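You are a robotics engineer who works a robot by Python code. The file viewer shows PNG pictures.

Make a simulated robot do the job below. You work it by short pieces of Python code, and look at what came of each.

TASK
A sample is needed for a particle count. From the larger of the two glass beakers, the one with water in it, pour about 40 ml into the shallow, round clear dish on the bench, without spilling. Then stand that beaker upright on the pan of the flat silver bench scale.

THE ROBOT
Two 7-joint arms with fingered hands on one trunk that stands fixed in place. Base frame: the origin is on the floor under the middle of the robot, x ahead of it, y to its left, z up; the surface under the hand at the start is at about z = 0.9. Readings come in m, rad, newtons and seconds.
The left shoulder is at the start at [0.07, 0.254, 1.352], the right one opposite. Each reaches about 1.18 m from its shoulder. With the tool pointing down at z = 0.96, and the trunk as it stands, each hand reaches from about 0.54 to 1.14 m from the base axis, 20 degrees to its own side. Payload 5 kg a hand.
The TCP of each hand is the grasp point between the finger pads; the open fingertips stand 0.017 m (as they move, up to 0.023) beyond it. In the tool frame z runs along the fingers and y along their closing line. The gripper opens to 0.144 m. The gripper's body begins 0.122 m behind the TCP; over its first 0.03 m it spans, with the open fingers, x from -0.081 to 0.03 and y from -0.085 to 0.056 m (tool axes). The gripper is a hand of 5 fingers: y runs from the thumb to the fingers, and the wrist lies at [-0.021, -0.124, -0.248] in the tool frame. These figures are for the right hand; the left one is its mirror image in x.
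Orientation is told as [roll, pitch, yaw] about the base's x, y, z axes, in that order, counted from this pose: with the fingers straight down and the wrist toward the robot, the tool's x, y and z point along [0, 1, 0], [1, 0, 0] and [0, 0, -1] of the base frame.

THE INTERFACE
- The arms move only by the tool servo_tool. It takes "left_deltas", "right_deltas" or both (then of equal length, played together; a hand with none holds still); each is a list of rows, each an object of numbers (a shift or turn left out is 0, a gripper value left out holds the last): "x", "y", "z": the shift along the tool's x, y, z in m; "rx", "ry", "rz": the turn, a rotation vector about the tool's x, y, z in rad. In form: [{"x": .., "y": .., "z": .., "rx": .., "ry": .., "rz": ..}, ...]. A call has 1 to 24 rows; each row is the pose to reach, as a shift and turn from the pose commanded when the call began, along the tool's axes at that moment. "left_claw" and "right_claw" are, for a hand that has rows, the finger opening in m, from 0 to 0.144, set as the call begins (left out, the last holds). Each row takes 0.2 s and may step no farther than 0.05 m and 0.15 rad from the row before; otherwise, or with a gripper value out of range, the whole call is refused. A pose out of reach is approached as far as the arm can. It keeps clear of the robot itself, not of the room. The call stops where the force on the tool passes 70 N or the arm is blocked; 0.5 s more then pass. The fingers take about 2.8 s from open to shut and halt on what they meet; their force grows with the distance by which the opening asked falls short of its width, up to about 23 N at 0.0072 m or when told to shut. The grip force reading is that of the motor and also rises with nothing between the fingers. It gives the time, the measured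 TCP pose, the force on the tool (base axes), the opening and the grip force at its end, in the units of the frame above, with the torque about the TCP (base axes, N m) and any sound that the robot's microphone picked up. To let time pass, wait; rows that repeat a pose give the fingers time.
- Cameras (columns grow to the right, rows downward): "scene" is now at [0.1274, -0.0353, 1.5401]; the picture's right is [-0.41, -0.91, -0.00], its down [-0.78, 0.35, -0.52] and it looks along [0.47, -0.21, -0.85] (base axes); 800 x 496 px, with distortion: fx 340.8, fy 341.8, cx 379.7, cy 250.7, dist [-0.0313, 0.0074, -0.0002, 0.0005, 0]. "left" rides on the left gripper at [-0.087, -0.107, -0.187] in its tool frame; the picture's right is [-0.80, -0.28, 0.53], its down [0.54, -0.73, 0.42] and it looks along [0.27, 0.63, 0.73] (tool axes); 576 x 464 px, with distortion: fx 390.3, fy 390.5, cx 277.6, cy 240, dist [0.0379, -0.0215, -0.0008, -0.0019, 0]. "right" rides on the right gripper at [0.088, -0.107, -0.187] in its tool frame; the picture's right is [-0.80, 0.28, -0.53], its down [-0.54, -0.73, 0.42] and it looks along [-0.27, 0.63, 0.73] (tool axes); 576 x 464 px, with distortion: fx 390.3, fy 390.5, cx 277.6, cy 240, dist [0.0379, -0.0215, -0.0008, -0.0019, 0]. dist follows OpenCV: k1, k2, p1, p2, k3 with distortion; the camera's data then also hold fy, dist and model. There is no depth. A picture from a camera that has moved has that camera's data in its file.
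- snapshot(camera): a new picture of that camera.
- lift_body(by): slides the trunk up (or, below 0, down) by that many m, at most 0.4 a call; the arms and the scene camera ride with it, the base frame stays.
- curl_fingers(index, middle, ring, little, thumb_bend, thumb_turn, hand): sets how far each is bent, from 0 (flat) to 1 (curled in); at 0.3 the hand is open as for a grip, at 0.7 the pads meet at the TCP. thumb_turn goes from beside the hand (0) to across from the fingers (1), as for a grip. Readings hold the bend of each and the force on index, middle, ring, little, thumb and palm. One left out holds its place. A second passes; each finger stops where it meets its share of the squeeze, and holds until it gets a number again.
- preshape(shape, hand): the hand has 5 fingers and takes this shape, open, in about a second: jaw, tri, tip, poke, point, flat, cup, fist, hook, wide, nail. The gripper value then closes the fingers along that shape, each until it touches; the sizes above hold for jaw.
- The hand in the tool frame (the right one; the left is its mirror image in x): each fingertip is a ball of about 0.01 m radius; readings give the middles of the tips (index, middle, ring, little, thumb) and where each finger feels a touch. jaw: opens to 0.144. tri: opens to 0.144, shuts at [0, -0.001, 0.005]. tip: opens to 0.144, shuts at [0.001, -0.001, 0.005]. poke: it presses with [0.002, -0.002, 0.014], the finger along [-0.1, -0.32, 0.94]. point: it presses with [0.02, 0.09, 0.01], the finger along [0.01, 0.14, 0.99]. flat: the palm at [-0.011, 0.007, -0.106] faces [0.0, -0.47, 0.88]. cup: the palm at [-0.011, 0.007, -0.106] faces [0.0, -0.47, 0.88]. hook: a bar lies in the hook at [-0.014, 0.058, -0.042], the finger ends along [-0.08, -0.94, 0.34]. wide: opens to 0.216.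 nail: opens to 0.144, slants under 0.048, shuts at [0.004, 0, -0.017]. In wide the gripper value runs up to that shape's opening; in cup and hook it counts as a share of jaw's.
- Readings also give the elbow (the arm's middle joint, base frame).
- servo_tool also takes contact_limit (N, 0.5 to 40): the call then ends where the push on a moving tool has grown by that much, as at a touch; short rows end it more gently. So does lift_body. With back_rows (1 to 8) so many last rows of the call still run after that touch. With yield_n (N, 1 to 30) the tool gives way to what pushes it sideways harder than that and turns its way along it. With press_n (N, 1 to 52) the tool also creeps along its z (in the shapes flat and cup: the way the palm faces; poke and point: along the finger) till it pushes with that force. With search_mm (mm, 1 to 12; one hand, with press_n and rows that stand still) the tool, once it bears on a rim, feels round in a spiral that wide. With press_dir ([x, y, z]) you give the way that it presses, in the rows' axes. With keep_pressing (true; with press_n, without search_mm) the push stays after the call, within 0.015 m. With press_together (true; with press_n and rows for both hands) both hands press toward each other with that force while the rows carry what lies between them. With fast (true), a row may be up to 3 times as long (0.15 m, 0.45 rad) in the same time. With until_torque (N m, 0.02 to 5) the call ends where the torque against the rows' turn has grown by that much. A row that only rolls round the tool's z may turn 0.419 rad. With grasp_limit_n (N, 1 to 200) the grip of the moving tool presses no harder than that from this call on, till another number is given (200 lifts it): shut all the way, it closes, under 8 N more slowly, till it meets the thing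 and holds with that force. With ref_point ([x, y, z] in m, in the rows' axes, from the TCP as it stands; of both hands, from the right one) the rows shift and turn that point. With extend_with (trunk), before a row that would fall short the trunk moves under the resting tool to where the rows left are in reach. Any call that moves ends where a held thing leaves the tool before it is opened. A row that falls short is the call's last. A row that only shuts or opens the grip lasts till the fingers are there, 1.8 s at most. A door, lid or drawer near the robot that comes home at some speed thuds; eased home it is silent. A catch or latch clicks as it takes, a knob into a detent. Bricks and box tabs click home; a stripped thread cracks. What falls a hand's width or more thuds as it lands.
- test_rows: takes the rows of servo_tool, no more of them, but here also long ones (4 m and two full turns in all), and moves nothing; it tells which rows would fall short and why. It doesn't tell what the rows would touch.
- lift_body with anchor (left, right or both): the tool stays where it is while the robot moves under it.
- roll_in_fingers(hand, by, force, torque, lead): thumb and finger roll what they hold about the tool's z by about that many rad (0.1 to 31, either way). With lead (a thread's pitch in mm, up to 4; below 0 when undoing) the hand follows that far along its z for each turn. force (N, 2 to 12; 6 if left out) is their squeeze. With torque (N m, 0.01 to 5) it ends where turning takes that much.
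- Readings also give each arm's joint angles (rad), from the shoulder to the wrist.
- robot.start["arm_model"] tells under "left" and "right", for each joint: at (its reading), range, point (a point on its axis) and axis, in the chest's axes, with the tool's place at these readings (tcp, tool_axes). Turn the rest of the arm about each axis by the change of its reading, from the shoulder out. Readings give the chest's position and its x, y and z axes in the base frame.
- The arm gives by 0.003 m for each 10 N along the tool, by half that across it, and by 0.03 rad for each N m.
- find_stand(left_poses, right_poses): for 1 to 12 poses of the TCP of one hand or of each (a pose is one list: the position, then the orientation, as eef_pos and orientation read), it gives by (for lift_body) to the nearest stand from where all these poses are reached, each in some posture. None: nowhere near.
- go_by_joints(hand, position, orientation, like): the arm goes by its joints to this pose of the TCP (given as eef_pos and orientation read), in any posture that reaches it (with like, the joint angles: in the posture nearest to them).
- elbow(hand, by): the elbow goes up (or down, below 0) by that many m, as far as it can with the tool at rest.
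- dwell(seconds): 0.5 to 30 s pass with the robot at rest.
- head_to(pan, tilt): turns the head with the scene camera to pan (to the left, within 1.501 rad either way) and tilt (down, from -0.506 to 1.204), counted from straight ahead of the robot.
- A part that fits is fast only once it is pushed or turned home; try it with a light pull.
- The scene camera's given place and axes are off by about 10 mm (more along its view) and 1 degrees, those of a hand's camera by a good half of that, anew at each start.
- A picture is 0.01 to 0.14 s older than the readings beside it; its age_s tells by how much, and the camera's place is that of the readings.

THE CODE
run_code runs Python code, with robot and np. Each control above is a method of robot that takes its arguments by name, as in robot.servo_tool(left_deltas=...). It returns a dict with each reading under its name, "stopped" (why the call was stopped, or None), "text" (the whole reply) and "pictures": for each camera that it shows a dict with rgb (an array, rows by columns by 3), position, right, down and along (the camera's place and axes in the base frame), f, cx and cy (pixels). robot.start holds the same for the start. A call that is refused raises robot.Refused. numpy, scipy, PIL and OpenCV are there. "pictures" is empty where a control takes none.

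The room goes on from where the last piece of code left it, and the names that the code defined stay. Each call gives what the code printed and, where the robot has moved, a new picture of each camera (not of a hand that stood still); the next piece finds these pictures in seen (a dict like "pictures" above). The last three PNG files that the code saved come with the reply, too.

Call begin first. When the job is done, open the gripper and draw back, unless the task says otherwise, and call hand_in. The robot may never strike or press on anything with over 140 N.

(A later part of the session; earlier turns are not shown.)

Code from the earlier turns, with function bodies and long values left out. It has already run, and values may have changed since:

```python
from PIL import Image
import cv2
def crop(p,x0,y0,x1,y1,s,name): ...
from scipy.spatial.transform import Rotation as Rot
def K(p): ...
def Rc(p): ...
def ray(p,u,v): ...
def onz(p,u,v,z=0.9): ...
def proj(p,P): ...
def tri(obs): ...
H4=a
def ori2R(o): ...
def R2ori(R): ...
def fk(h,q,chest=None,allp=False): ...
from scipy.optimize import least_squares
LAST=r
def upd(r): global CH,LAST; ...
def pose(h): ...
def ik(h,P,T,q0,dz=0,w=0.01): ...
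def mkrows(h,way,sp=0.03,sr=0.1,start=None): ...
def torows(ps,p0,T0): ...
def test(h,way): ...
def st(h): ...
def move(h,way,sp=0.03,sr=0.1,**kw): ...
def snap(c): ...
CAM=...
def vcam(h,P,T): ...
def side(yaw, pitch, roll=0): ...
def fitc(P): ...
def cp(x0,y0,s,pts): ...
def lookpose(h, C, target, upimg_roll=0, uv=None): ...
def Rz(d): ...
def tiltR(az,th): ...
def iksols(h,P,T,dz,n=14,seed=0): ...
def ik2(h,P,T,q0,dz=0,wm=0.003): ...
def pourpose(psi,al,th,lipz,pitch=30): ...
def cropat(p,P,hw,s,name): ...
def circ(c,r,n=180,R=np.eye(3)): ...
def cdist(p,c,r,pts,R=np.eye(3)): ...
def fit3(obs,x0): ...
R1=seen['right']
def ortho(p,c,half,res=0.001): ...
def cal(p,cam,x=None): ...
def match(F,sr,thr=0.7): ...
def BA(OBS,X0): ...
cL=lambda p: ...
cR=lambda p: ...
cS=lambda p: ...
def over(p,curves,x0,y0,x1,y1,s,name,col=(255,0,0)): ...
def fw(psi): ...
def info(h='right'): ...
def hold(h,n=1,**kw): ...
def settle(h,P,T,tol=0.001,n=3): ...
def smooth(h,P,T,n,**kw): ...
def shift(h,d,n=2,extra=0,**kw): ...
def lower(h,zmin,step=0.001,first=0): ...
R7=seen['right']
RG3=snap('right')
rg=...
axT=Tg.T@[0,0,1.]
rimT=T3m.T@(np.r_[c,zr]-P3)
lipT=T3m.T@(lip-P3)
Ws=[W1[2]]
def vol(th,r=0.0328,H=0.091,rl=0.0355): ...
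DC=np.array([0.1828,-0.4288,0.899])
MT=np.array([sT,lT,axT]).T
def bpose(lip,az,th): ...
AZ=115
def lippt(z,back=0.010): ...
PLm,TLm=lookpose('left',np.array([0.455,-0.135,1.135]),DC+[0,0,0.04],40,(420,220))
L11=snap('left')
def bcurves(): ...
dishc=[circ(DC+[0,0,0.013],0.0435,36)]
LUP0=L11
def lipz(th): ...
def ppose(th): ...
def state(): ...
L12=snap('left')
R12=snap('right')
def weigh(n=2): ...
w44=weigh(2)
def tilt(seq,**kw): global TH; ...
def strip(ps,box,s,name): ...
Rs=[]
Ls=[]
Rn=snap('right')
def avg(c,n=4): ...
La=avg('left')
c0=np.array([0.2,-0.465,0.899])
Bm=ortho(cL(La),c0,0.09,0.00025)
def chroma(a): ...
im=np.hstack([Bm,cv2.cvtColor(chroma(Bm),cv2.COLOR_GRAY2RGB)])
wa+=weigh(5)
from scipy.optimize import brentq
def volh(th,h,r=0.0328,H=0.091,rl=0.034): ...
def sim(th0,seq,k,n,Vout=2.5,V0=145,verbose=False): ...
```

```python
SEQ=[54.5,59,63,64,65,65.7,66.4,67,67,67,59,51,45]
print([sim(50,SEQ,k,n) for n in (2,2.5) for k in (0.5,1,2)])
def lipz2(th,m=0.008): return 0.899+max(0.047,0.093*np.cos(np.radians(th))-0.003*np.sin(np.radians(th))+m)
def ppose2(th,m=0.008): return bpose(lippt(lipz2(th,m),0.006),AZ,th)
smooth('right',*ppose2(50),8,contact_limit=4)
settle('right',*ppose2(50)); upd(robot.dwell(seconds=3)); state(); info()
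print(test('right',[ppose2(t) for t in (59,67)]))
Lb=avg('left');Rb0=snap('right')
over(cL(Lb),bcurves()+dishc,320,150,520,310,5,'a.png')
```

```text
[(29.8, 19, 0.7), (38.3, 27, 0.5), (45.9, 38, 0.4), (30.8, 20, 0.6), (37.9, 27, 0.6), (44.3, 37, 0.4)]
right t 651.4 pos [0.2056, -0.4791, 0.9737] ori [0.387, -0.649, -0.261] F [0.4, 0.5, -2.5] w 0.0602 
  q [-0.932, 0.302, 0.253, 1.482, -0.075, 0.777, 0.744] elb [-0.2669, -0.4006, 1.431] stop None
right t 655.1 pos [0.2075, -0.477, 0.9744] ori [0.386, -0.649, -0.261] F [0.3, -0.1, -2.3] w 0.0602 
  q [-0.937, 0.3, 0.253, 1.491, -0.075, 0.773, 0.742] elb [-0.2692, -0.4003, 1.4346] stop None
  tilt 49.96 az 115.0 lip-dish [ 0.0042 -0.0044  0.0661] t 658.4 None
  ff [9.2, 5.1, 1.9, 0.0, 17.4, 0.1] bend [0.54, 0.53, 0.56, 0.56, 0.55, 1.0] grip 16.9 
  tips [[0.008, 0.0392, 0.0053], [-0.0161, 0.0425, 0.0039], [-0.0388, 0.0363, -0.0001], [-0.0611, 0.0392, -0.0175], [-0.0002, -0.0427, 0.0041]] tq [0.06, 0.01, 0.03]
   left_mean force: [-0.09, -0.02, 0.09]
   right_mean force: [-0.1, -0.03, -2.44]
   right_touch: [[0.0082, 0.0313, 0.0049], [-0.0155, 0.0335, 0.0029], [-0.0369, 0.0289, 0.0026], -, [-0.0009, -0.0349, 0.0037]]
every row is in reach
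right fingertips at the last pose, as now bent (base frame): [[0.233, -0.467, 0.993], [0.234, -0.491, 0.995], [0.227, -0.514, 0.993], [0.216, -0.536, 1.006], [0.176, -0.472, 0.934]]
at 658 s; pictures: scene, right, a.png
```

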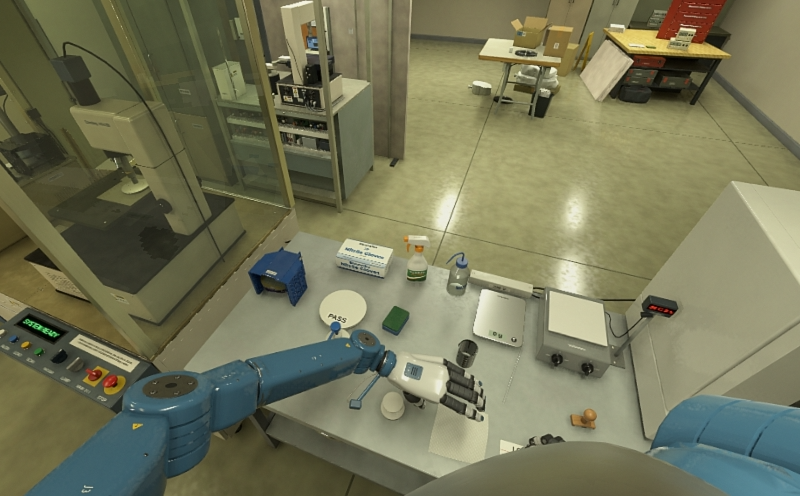

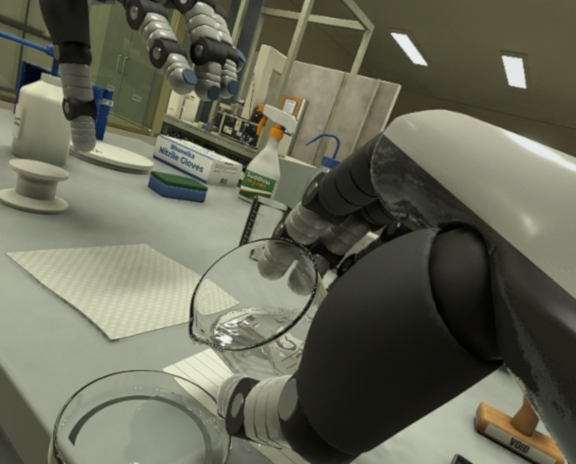

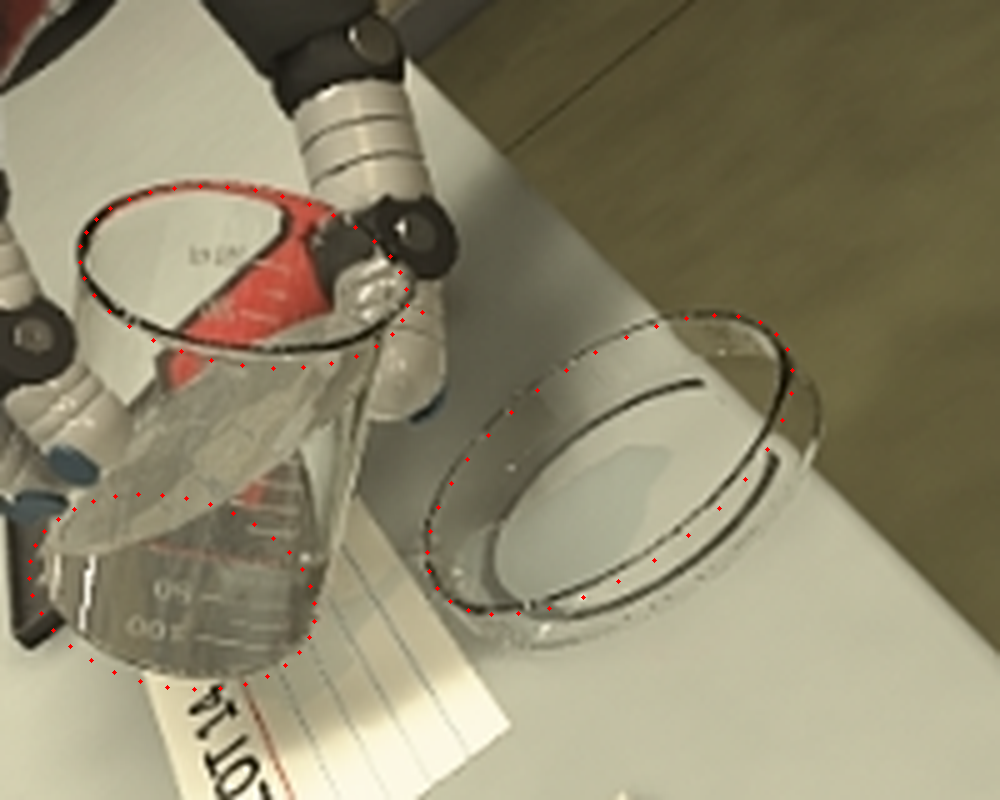

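```python
SEQ=[54.5,59,63,64,65,65.7,66.3,66.7,66.7,66.7,59,51,45]
ms=[0.008]*10+[0.012,0.014,0.016]
r=upd(robot.servo_tool(right_deltas=torows([ppose2(t,m) for t,m in zip(SEQ,ms)],*ppose2(50)))); state(); st('right')
Ra=snap('right');La1=snap('left')
wb=weigh(4); info()
La2=avg('left'); Ra2=snap('right')
strip([Lb,La1,La2],(345,190,500,305),3.7,'a.png'); strip([Ra,Ra2],(30,290,310,464),3,'b.png')
Image.fromarray(np.hstack([ortho(cL(La),c0,0.09,0.00025),ortho(cL(La2),c0,0.09,0.00025)])).save('c.png')
```

```text
tilt 44.79 az 114.9 lip-dish [ 0.0027 -0.0043  0.0785] t 661.4 None
right t 661.4 pos [0.2062, -0.4776, 0.9824] ori [0.47, -0.59, -0.312] F [0.5, -0.5, -1.7] w 0.0602 
  q [-0.963, 0.333, 0.244, 1.527, -0.059, 0.73, 0.834] elb [-0.2729, -0.4175, 1.445] stop None
  weights [2.05, 2.11, 2.08, 2.08] mean 2.080 poured ml 33.0
  ff [9.0, 5.1, 2.7, 0.0, 17.8, 0.1] bend [0.53, 0.53, 0.56, 0.56, 0.55, 1.0] grip 17.3 
  tips [[0.0084, 0.0396, 0.0059], [-0.0165, 0.0423, 0.0049], [-0.0392, 0.0354, -0.0003], [-0.0611, 0.0392, -0.0175], [-0.0002, -0.0427, 0.0041]] tq [0.03, -0.01, 0.01]
   left_mean force: [0.0, 0.02, -0.01]
   right_mean force: [0.02, -0.02, -2.08]
   right_touch: [[0.0082, 0.0321, 0.0052], [-0.0161, 0.0344, 0.0041], [-0.0368, 0.0287, 0.0017], -, [-0.0005, -0.0356, 0.0025]]
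at 782 s; pictures: scene, right, a.png, b.png, c.png
```

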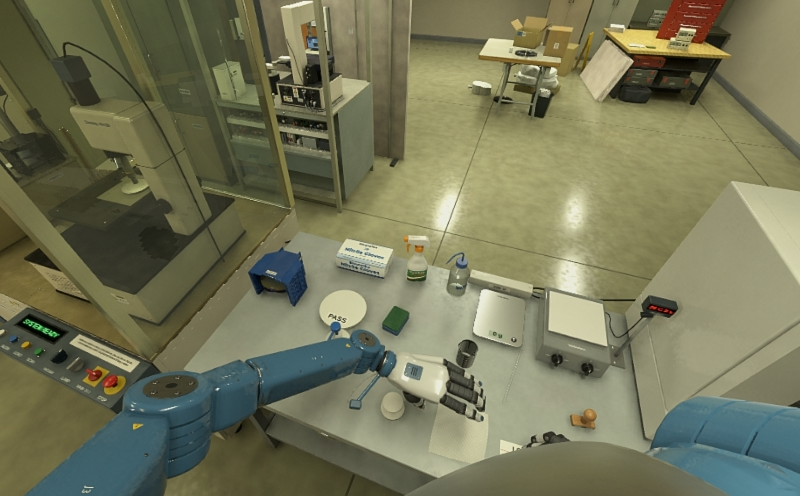

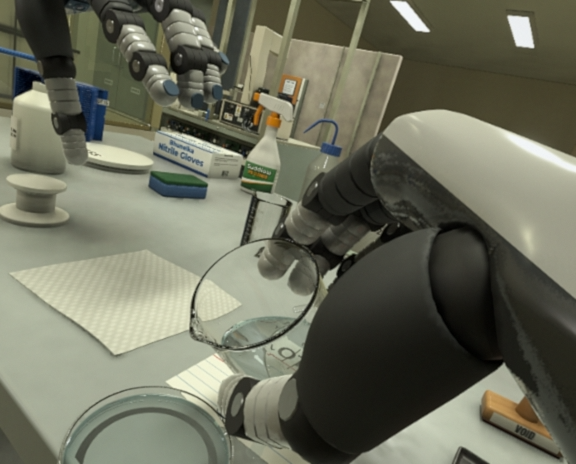

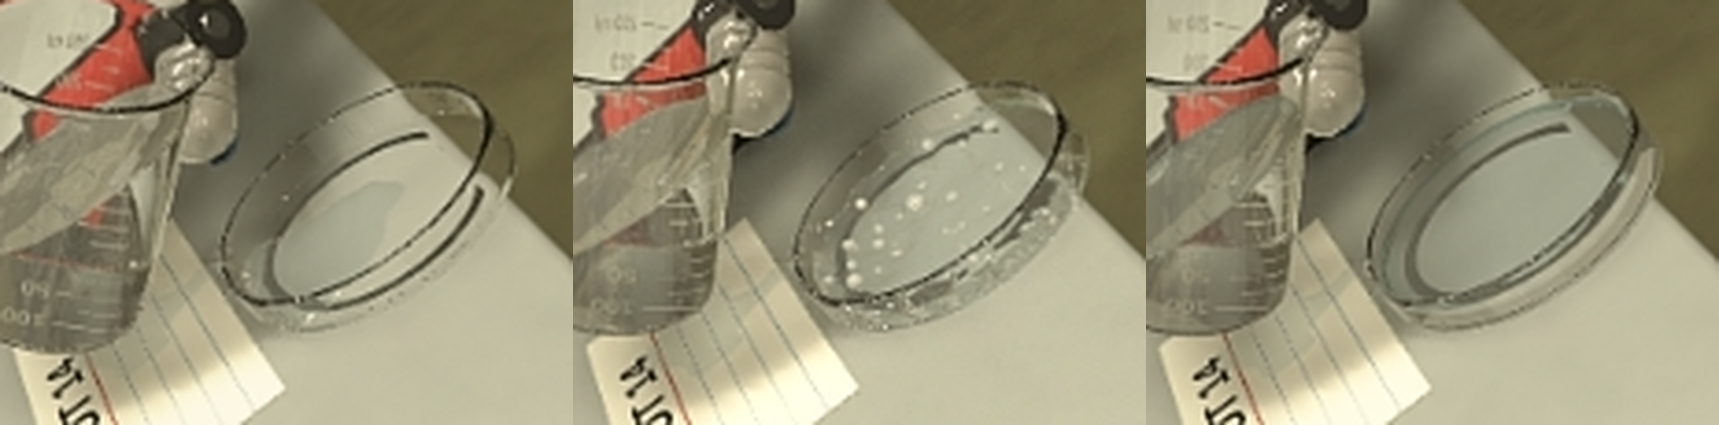

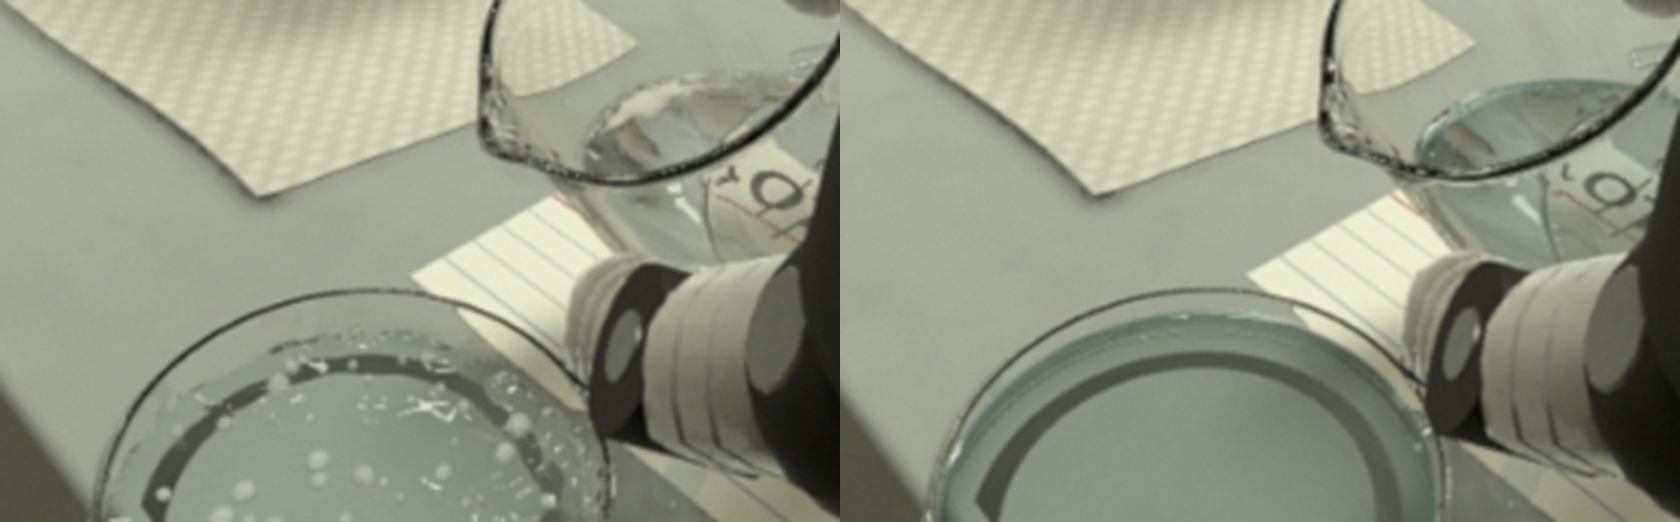

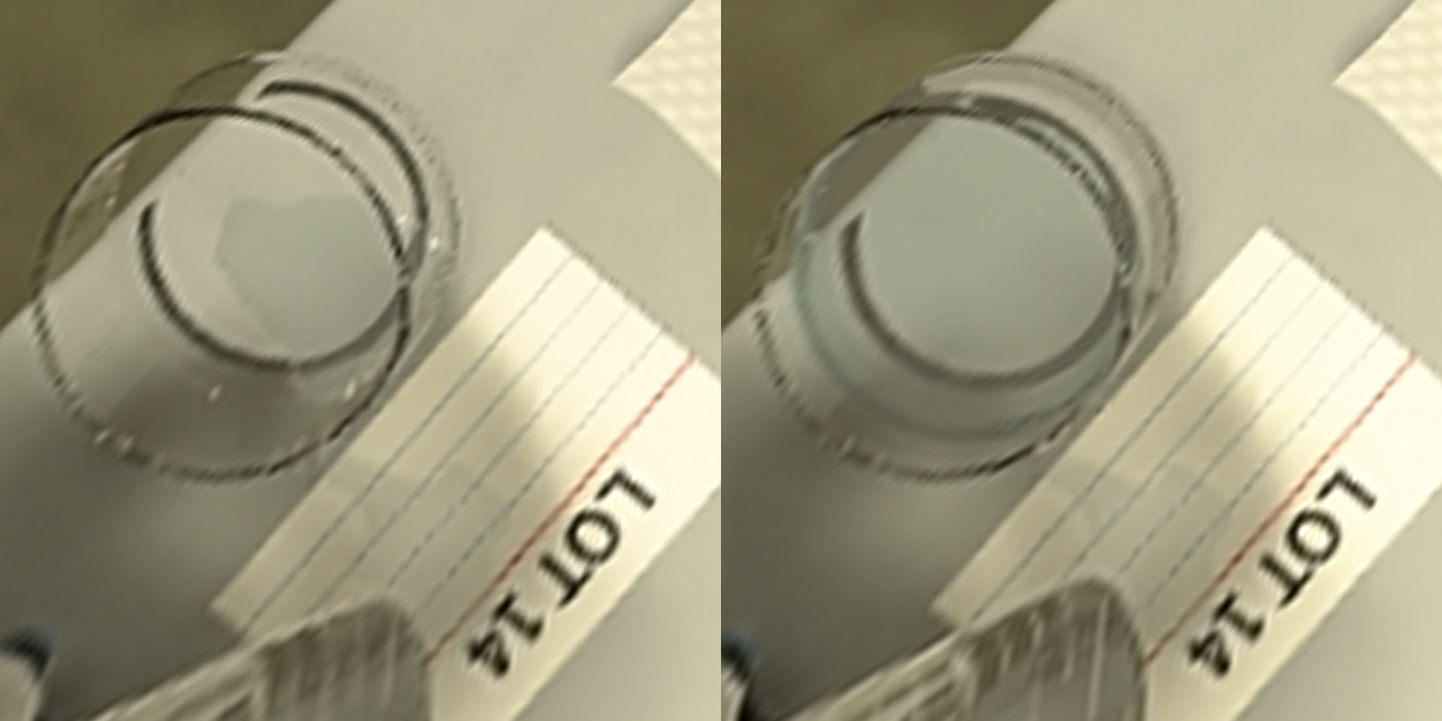

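```python
wb+=weigh(6); out=(2.408-np.mean(wb))/9.81e-3; print('out',out)
ks={n:brentq(lambda k:sim(50,SEQ,k,n,Vout=2.0)[0]-out,0.2,2,xtol=0.01) for n in (2,2.5)}; print(ks)
for seq in ([59,64.5,69,69,62,55,48],[59,64.5,69.5,69.5,62,55,48],[59,64.5,68.5,69,69,62,55,48],[59,64.5,68,68.5,68.5,62,55,48],[59,65,70,70.5,63,55,48]):
    print(seq,[sim(54,seq,ks[n],n,Vout=out) for n in ks])
```

```text
weights [2.07, 2.02, 2.05, 2.04, 2.05, 2.05] mean 2.047 poured ml 36.4
out 35.47400611620794
{2: 0.8486241436405497, 2.5: 0.8603563208673476}
[59, 64.5, 69, 69, 62, 55, 48] [(np.float64(43.1), 21, 0.5), (np.float64(43.0), 21, 0.5)]
[59, 64.5, 69.5, 69.5, 62, 55, 48] [(np.float64(44.0), 24, 0.6), (np.float64(43.9), 24, 0.5)]
[59, 64.5, 68.5, 69, 69, 62, 55, 48] [(np.float64(46.0), 20, 0.6), (np.float64(45.9), 20, 0.5)]
[59, 64.5, 68, 68.5, 68.5, 62, 55, 48] [(np.float64(44.9), 18, 0.5), (np.float64(44.7), 18, 0.6)]
[59, 65, 70, 70.5, 63, 55, 48] [(np.float64(45.7), 27, 0.5), (np.float64(45.7), 29, 0.5)]
at 962 s; pictures: scene
```

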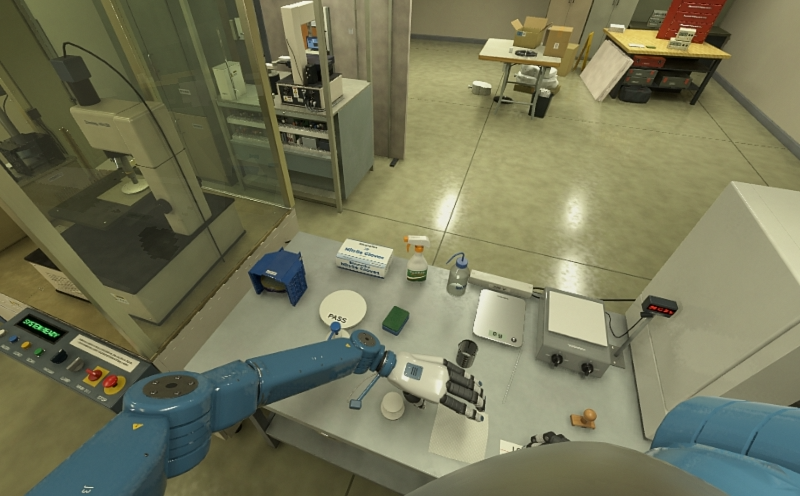

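```python
SEQ2=[59,64.5,68.4,68.4,62,55,48]; print([sim(54,SEQ2,ks[n],n,Vout=out) for n in ks])
smooth('right',*ppose2(54),8,contact_limit=4)
settle('right',*ppose2(54)); upd(robot.dwell(seconds=4)); state()
P,T=pose('right'); d=P+T@lipT-DC
if abs(np.degrees(np.arccos((T@axT)[2]))-54)<0.5 and np.linalg.norm(d[:2]+0.006*fw(AZ)[:2])<0.004:
    ms=[0.008]*4+[0.012,0.014,0.016]
    r=upd(robot.servo_tool(right_deltas=torows([ppose2(t,m) for t,m in zip(SEQ2,ms)],*ppose2(54)))); state()
    Ra=snap('right')
    wc=weigh(8)
    La3=avg('left'); Ra3=snap('right')
    strip([Ra,Ra3],(30,290,310,464),3,'b.png')
    Image.fromarray(np.hstack([ortho(cL(La2),c0,0.09,0.00025),ortho(cL(La3),c0,0.09,0.00025)])).save('c.png')
```

```text
[(np.float64(42.2), 18, 0.5), (np.float64(42.0), 18, 0.6)]
right t 964.3 pos [0.2056, -0.4779, 0.9727] ori [0.322, -0.697, -0.222] F [-0.2, 0.7, -1.7] w 0.0603 
  q [-0.92, 0.265, 0.276, 1.47, -0.103, 0.815, 0.689] elb [-0.2668, -0.3863, 1.4232] stop None
right t 966.4 pos [0.2049, -0.4769, 0.9724] ori [0.313, -0.69, -0.214] F [0.7, 0.9, -2.5] w 0.0604 
  q [-0.922, 0.265, 0.276, 1.475, -0.105, 0.805, 0.686] elb [-0.2688, -0.3829, 1.424] stop None
  tilt 53.99 az 114.9 lip-dish [ 0.0018 -0.005   0.0607] t 970.6 None
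  tilt 48.06 az 115.2 lip-dish [ 0.0049 -0.0051  0.0771] t 973.2 None
  weights [2.09, 2.02, 2.02, 2.02, 2.08, 1.97, 2.01, 2.06] mean 2.034 poured ml 37.7
at 1214 s; pictures: scene, b.png, c.png
```

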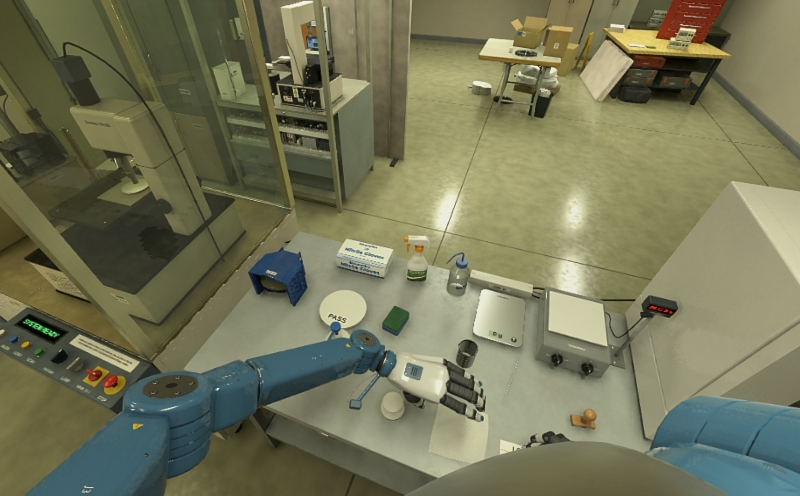

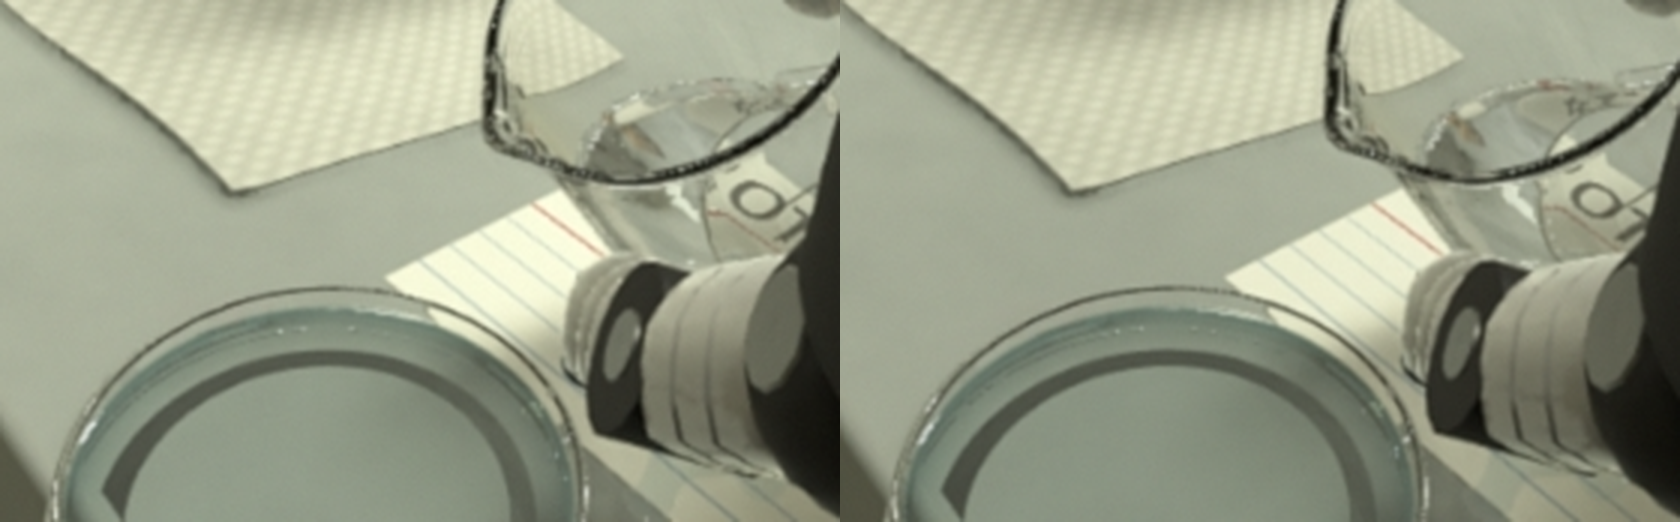

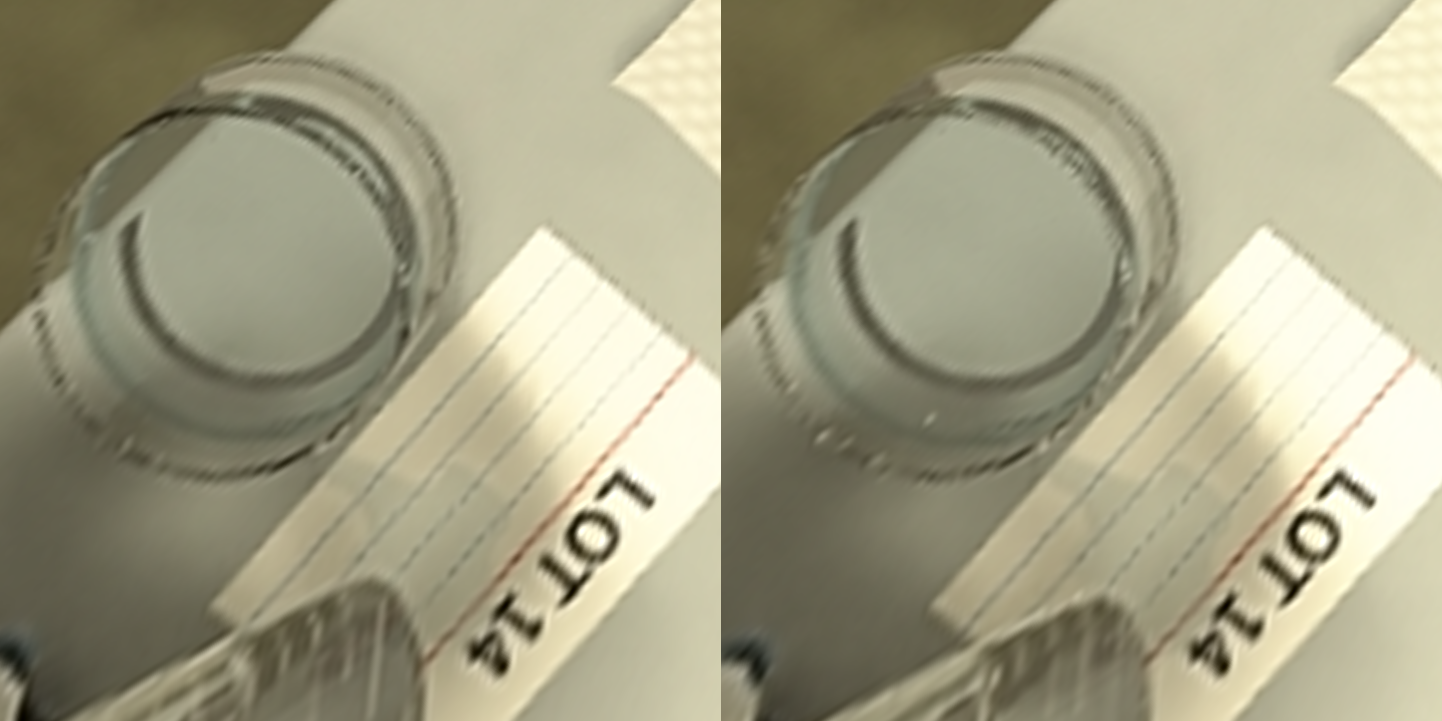

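```python
ths=48*(0.5+0.5*np.cos(np.pi*np.arange(1,25)/24))
upd(robot.servo_tool(right_deltas=torows([ppose(t) for t in ths],*pose('right')))); state()
settle('right',*bpose(lippt(1.075),AZ,0)); wd=weigh(6); state(); info()
RU=avg('right');LU=avg('left')
strip([RG3,RU],(170,225,335,395),5,'a.png'); strip([LUP0,LU],(275,125,400,255),6.5,'b.png')
```

```text
tilt 0.18 az -99.2 lip-dish [ 0.0012 -0.0072  0.174 ] t 1219.6 None
right t 1222.9 pos [0.2043, -0.4727, 1.0441] ori [1.008, 0.006, -0.473] F [-0.2, -0.2, -3.1] w 0.0606 
  q [-1.114, 0.768, 0.072, 1.634, 0.175, 0.637, 1.548] elb [-0.2159, -0.5814, 1.5438] stop None
  weights [1.99, 2.02, 2.04, 2.01, 2.01, 2.02] mean 2.015 poured ml 39.7
  tilt 0.33 az 31.9 lip-dish [ 0.0054 -0.0092  0.1775] t 1402.9 None
  ff [8.9, 5.9, 2.9, 0.1, 17.1, 0.0] bend [0.53, 0.52, 0.56, 0.56, 0.55, 1.0] grip 17.1 
  tips [[0.0082, 0.0404, 0.006], [-0.0157, 0.0426, 0.0047], [-0.0399, 0.0384, -0.0002], [-0.0611, 0.0392, -0.0175], [-0.0005, -0.0422, 0.0041]] tq [-0.03, 0.01, -0.01]
   left_mean force: [-0.01, -0.02, -0.02]
   right_mean force: [0.03, 0.04, -2.02]
   right_touch: [[0.0075, 0.0331, 0.0048], [-0.0154, 0.0351, 0.0041], [-0.0368, 0.0285, 0.002], -, [-0.0024, -0.0336, 0.0028]]
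at 1403 s; pictures: scene, right, a.png, b.png
```

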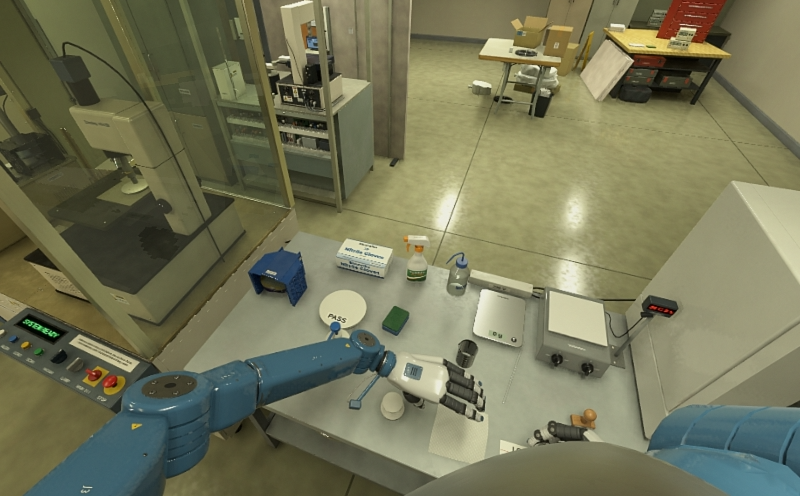

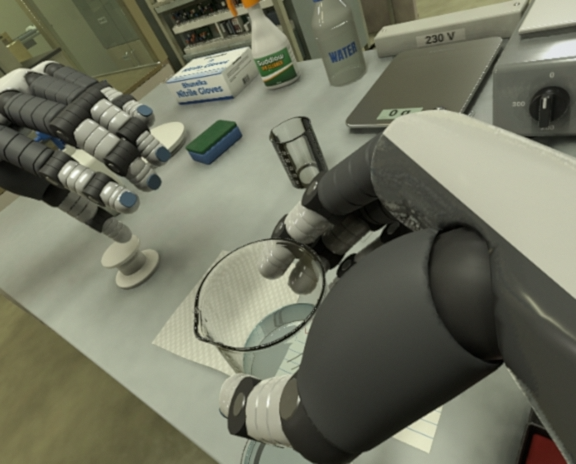

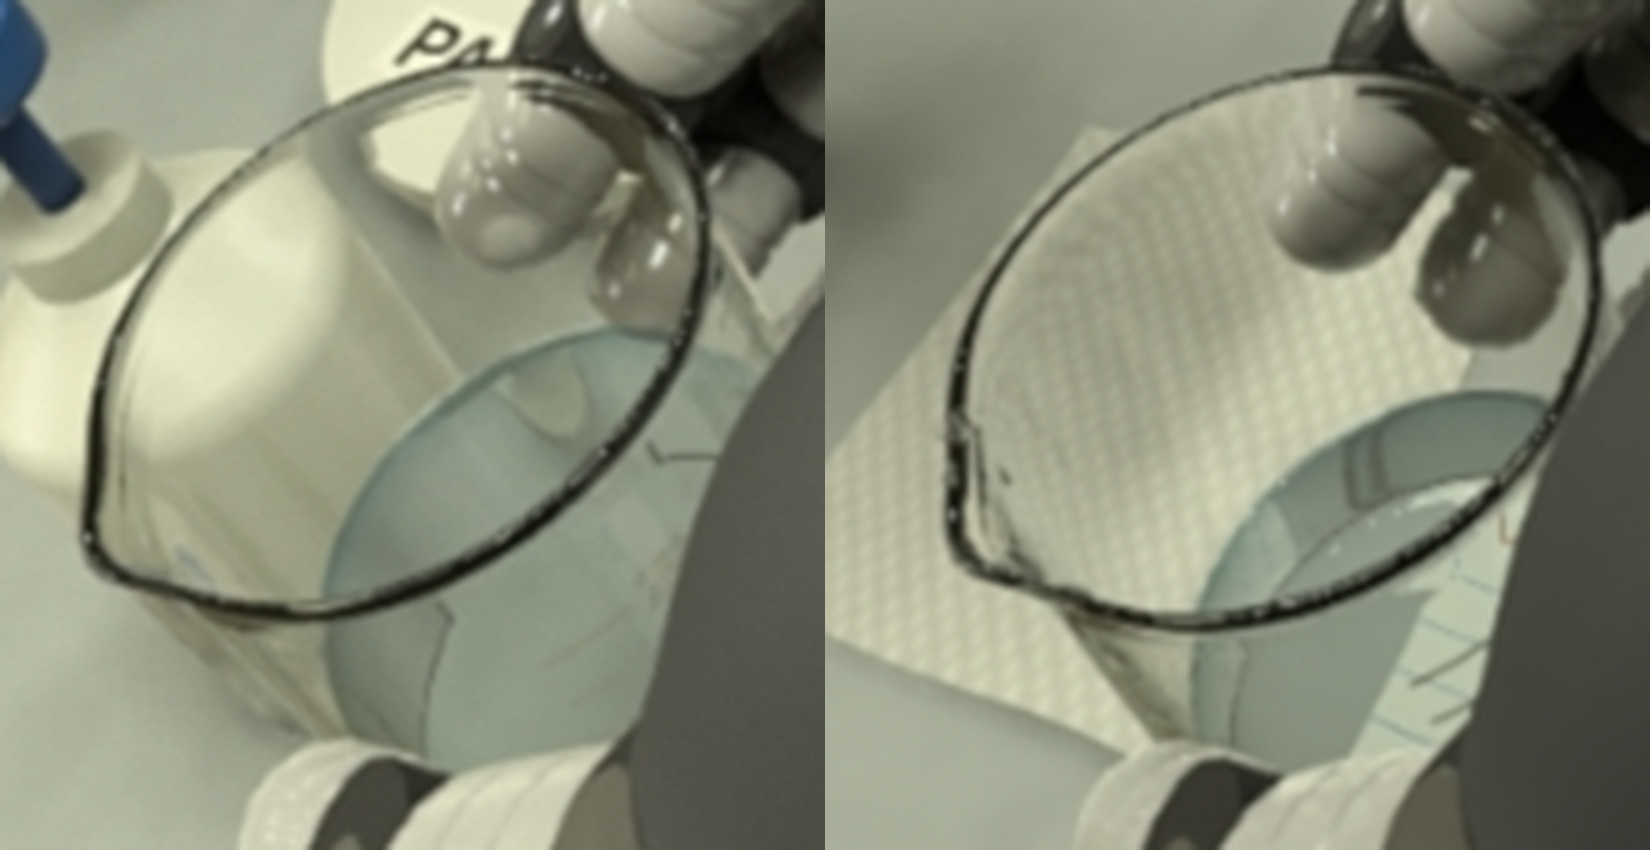

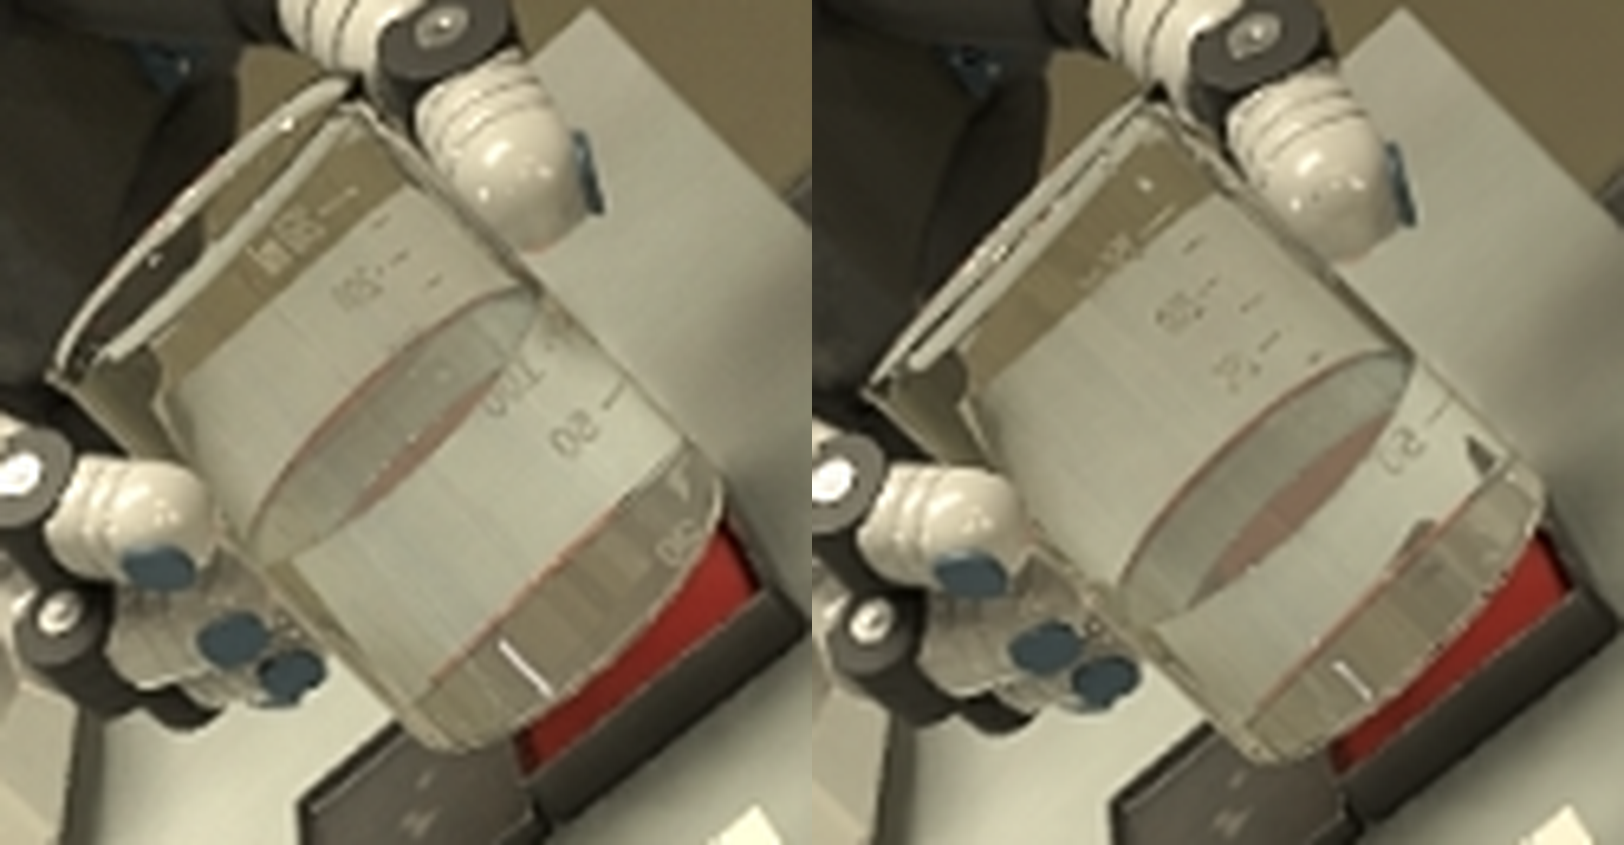

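```python
print('poured',(2.408-np.mean(wc+wd))/9.81e-3)
def toolcam(p,h):  # calibrated hand camera in the tool frame
    d=dict(p); R=CAM[h][1]; d.update(position=CAM[h][0],right=R[:,0],down=R[:,1],along=R[:,2]); return cal(d,h)
ru=cp(170,225,5,[(u-825,v) for u,v in [(962,360),(1000,262),(1100,165),(1220,97),(1340,68),(1450,85),(1545,155),(1597,270),(1575,380),(1500,490),(1400,563),(1290,612),(1190,627)]])
def fitatt(pts,p):
    tc=toolcam(p,'right'); c_g=rimT-0.033*axT
    def f(x):
        R=Rot.from_rotvec(MT@[x[0],x[1],0]).as_matrix(); c=c_g+x[2:5]+R@(0.033*axT)
        return np.r_[cdist(tc,c,0.0353,pts,R@MT)/0.3,x[2:5]/0.0012]
    s=least_squares(f,np.full(5,1e-3),x_scale=[.01,.01,.001,.001,.001],diff_step=1e-3); R=Rot.from_rotvec(MT@[s.x[0],s.x[1],0]).as_matrix()
    print(np.degrees(MT@[s.x[0],s.x[1],0]),s.x[2:],np.sqrt(np.mean(s.fun[:-3]**2))*.3); return R,s.x[2:5]
Ra_,ta=fitatt(rg,RG3); Rb_,tb=fitatt(ru,RU)
dR=Rb_@Ra_.T; print('change (tool axes, deg)',np.degrees(Rot.from_matrix(dR).as_rotvec()),tb-ta)
MT2=dR@MT; rimT2=rimT-0.033*axT+(tb-ta)+0.033*MT2[:,2]
def bcurves():
    P,T=pose('right'); Rb=T@MT2; c=P+T@rimT2
    return [circ(c,0.035,36,Rb),circ(c-0.093*Rb[:,2],0.035,36,Rb)]
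over(cL(LU),bcurves(),275,125,400,255,6.5,'a.png')
# scale pan
ZP=0.916
im=np.hstack([ortho(cR(R1),[0.625,-0.73,ZP],0.2,0.0005),ortho(cR(R7),[0.625,-0.73,ZP],0.2,0.0005),ortho(cS(H4),[0.625,-0.73,ZP],0.2,0.0005)]); Image.fromarray(im).resize((1800,600)).save('b.png')
```

```text
poured 38.968982088248175
[-0.5502  0.3886 -0.8841] [-0.0012 -0.0001  0.0021] 0.43151478464245935
[-0.051   6.6376 -0.1194] [-0.0039  0.0001  0.0022] 0.5703606812611407
change (tool axes, deg) [0.5493 6.2486 0.732 ] [-0.0026  0.0002  0.0001]
at 1403 s; pictures: a.png, b.png
```

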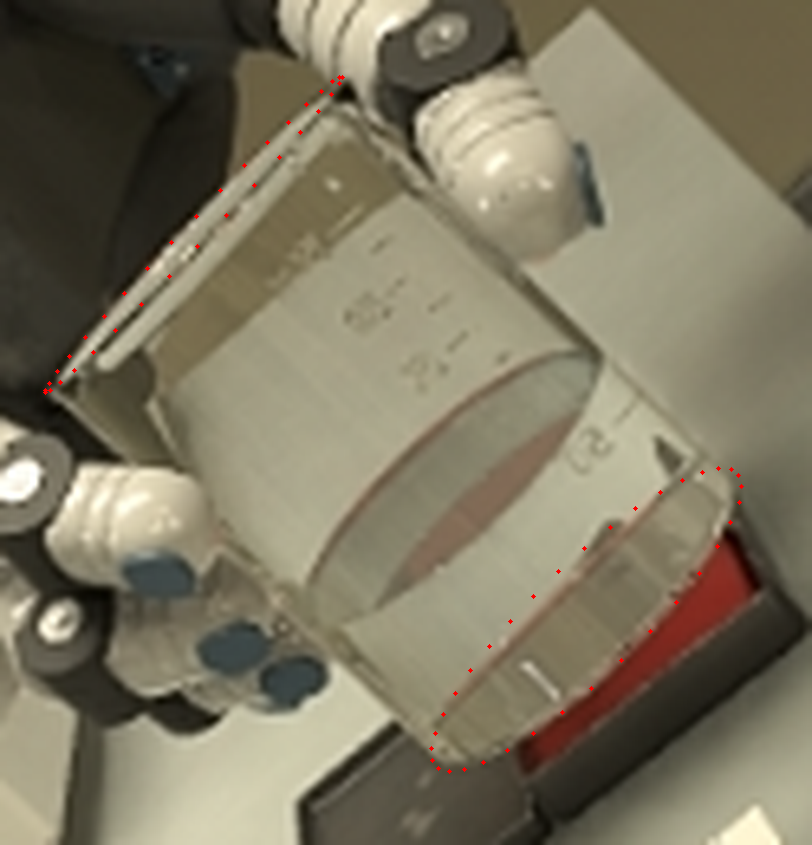

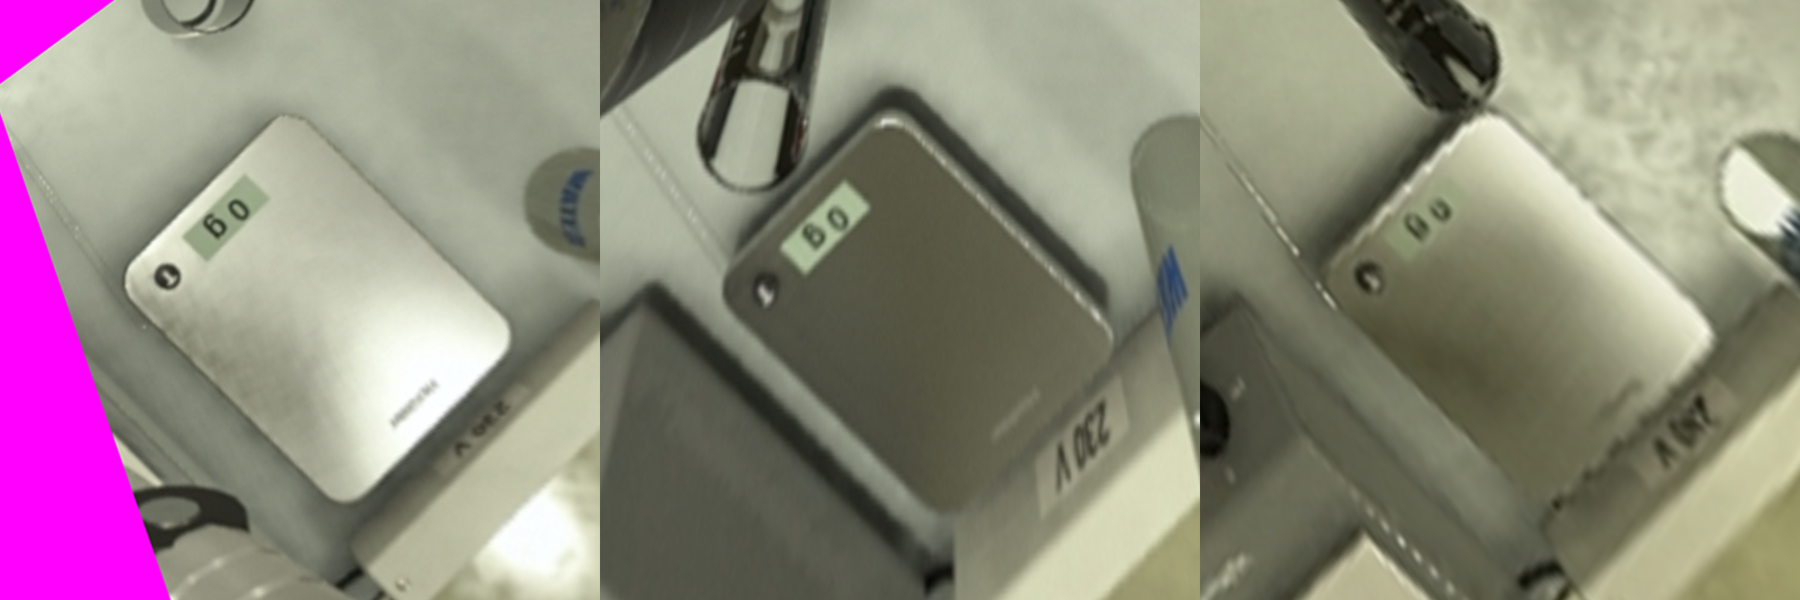

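```python
move('left',[(PLm+[0.02,0.06,0.10],TLm),([0.48,0.0,1.24],ori2R([0,-0.35,-1.5]))],sp=0.025,sr=0.1)
footT=rimT2-0.094*MT2[:,2]
def upose(foot,psi):
    T=Rz(psi+52.5)@MT2.T; return np.array(foot)-T@footT,T
SC=np.array([0.646,-0.735,0.919])
way=[upose([0.25,-0.47,1.02],62),upose([0.40,-0.50,1.06],45),upose([0.54,-0.60,1.07],-5),upose(SC+[0,0,0.13],-52),upose(SC,-52)]
print(test('right',way)); q=LAST['right_joint angles']
for P,T in way:
    q,e,pts=ik2('right',P,T,q);print(P,q.round(2),pts[3].round(2),pts[5].round(2),T[:,1].round(2))
```

```text
left t 1407.1 pos [0.4796, -0.0012, 1.2355] ori [-0.002, -0.349, -1.499] F [0.1, 0.4, -0.2] w 0.1437 
  q [1.501, 0.757, -2.243, 2.098, -0.517, 0.0, 1.625] elb [0.4269, 0.5553, 1.6754] stop None
every row is in reach
right fingertips at the last pose, as now bent (base frame): [[0.621, -0.769, 0.988], [0.609, -0.757, 0.969], [0.603, -0.739, 0.954], [0.584, -0.72, 0.947], [0.682, -0.713, 0.982]]
[ 0.2506 -0.4684  1.0841] [-1.08  0.53  0.36  1.82 -0.63  0.47  2.2 ] [-0.27 -0.5   1.51] [ 0.04 -0.59  1.22] [ 0.88 -0.47  0.01]
[ 0.401  -0.4986  1.1241] [-0.95  0.69  0.26  1.95 -0.6  -0.04  2.44] [-0.2  -0.56  1.49] [ 0.16 -0.56  1.26] [ 0.71 -0.71  0.01]
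[ 0.5417 -0.5999  1.1341] [-0.46  0.51  0.09  1.93 -0.53 -0.99  2.45] [-0.08 -0.48  1.34] [ 0.35 -0.46  1.27] [-0.09 -1.    0.01]
[ 0.6472 -0.7362  1.1131] [ 0.28  0.1   0.42  1.27 -1.06 -1.28  2.53] [ 0.23 -0.31  1.29] [ 0.62 -0.49  1.25] [-0.79 -0.62  0.01]
[ 0.6472 -0.7362  0.9831] [ 0.42  0.05  0.67  0.82 -1.43 -1.01  2.84] [ 0.28 -0.3   1.31] [ 0.62 -0.49  1.12] [-0.79 -0.62  0.01]
at 1407 s; pictures: scene, left
```

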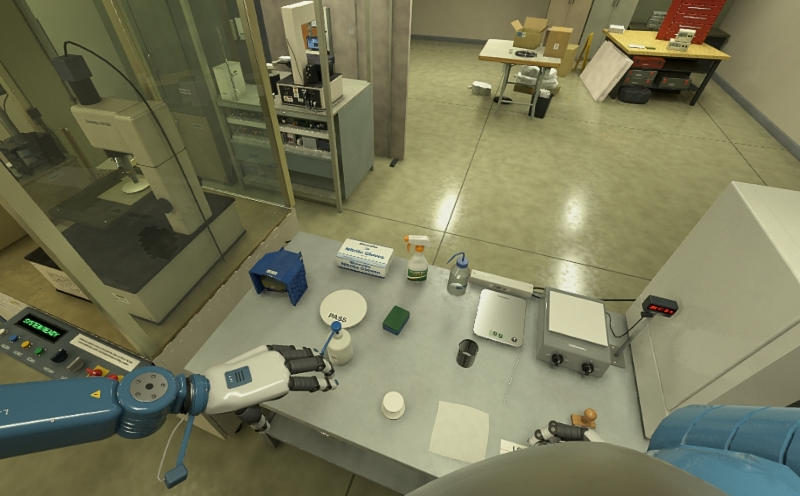

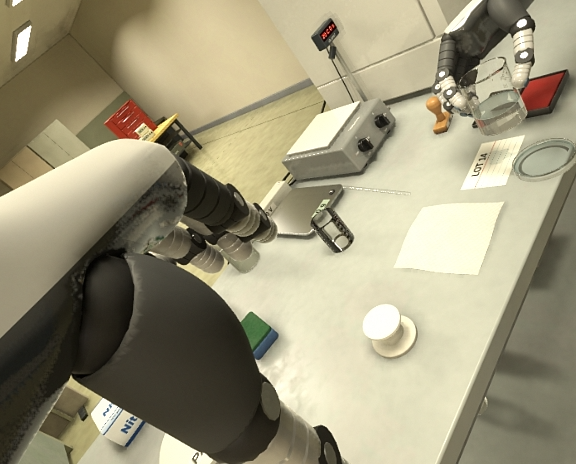

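```python
for (P,T),n in zip(way[:4],(8,14,18,20)):
    r=smooth('right',P,T,n)
    if r['stopped'] or np.linalg.norm(pose('right')[0]-P)>0.012: print('halt');break
info()
move('left',[([0.62,-0.02,1.26],ori2R([0,-0.4,-1.25]))])
Hs=snap('scene'); Rs_=snap('right')
over(cS(Hs),[circ(SC,0.035,24)],420,230,640,400,5,'a.png')
over(cR(Rs_),[circ(SC,0.035,24)],0,0,576,464,1.8,'b.png')
```

```text
right t 1409.2 pos [0.2515, -0.4696, 1.083] ori [0.91, -0.012, -0.485] F [0.5, -0.7, -1.4] w 0.0602 
  q [-1.162, 0.719, 0.227, 1.82, -0.014, 0.407, 1.684] elb [-0.2353, -0.5681, 1.5533] stop None
right t 1412.4 pos [0.3982, -0.4971, 1.126] ori [0.905, -0.016, -0.791] F [-0.8, 0.5, -2.7] w 0.0602 
  q [-0.965, 0.641, 0.286, 1.97, 0.094, -0.028, 1.709] elb [-0.2137, -0.5436, 1.4852] stop None
right t 1416.4 pos [0.5429, -0.5985, 1.1335] ori [0.9, -0.011, -1.648] F [-0.3, 0.3, -2.4] w 0.0601 
  q [-0.412, 0.206, 0.307, 1.951, -0.497, -0.819, 2.084] elb [-0.0799, -0.36, 1.2937] stop None
right t 1420.9 pos [0.6464, -0.7375, 1.1145] ori [0.909, -0.014, -2.483] F [0.2, -0.2, -2.5] w 0.0601 
  q [0.222, 0.197, 0.279, 1.307, -0.934, -1.388, 2.59] elb [0.2013, -0.3552, 1.2848] stop None
  ff [9.3, 5.8, 2.0, 0.0, 16.8, 0.0] bend [0.53, 0.53, 0.56, 0.56, 0.55, 1.0] grip 17.0 
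  tips [[0.0096, 0.0405, 0.0061], [-0.0147, 0.0424, 0.0046], [-0.0389, 0.0358, -0.0001], [-0.0611, 0.0392, -0.0175], [0.0004, -0.0417, 0.0039]] tq [0.0, -0.01, 0.0]
   right_touch: [[0.0093, 0.033, 0.005], [-0.0158, 0.034, 0.0043], [-0.0371, 0.0292, 0.0017], -, [0.0005, -0.0333, 0.003]]
left t 1423.0 pos [0.6184, -0.0216, 1.2617] ori [0.001, -0.402, -1.253] F [-1.3, 0.1, 0.3] w 0.1437 
  q [1.482, 0.71, -2.112, 1.93, -0.379, -0.065, 1.672] elb [0.4438, 0.5356, 1.6718] stop None
at 1423 s; pictures: scene, right, left, a.png, b.png
```

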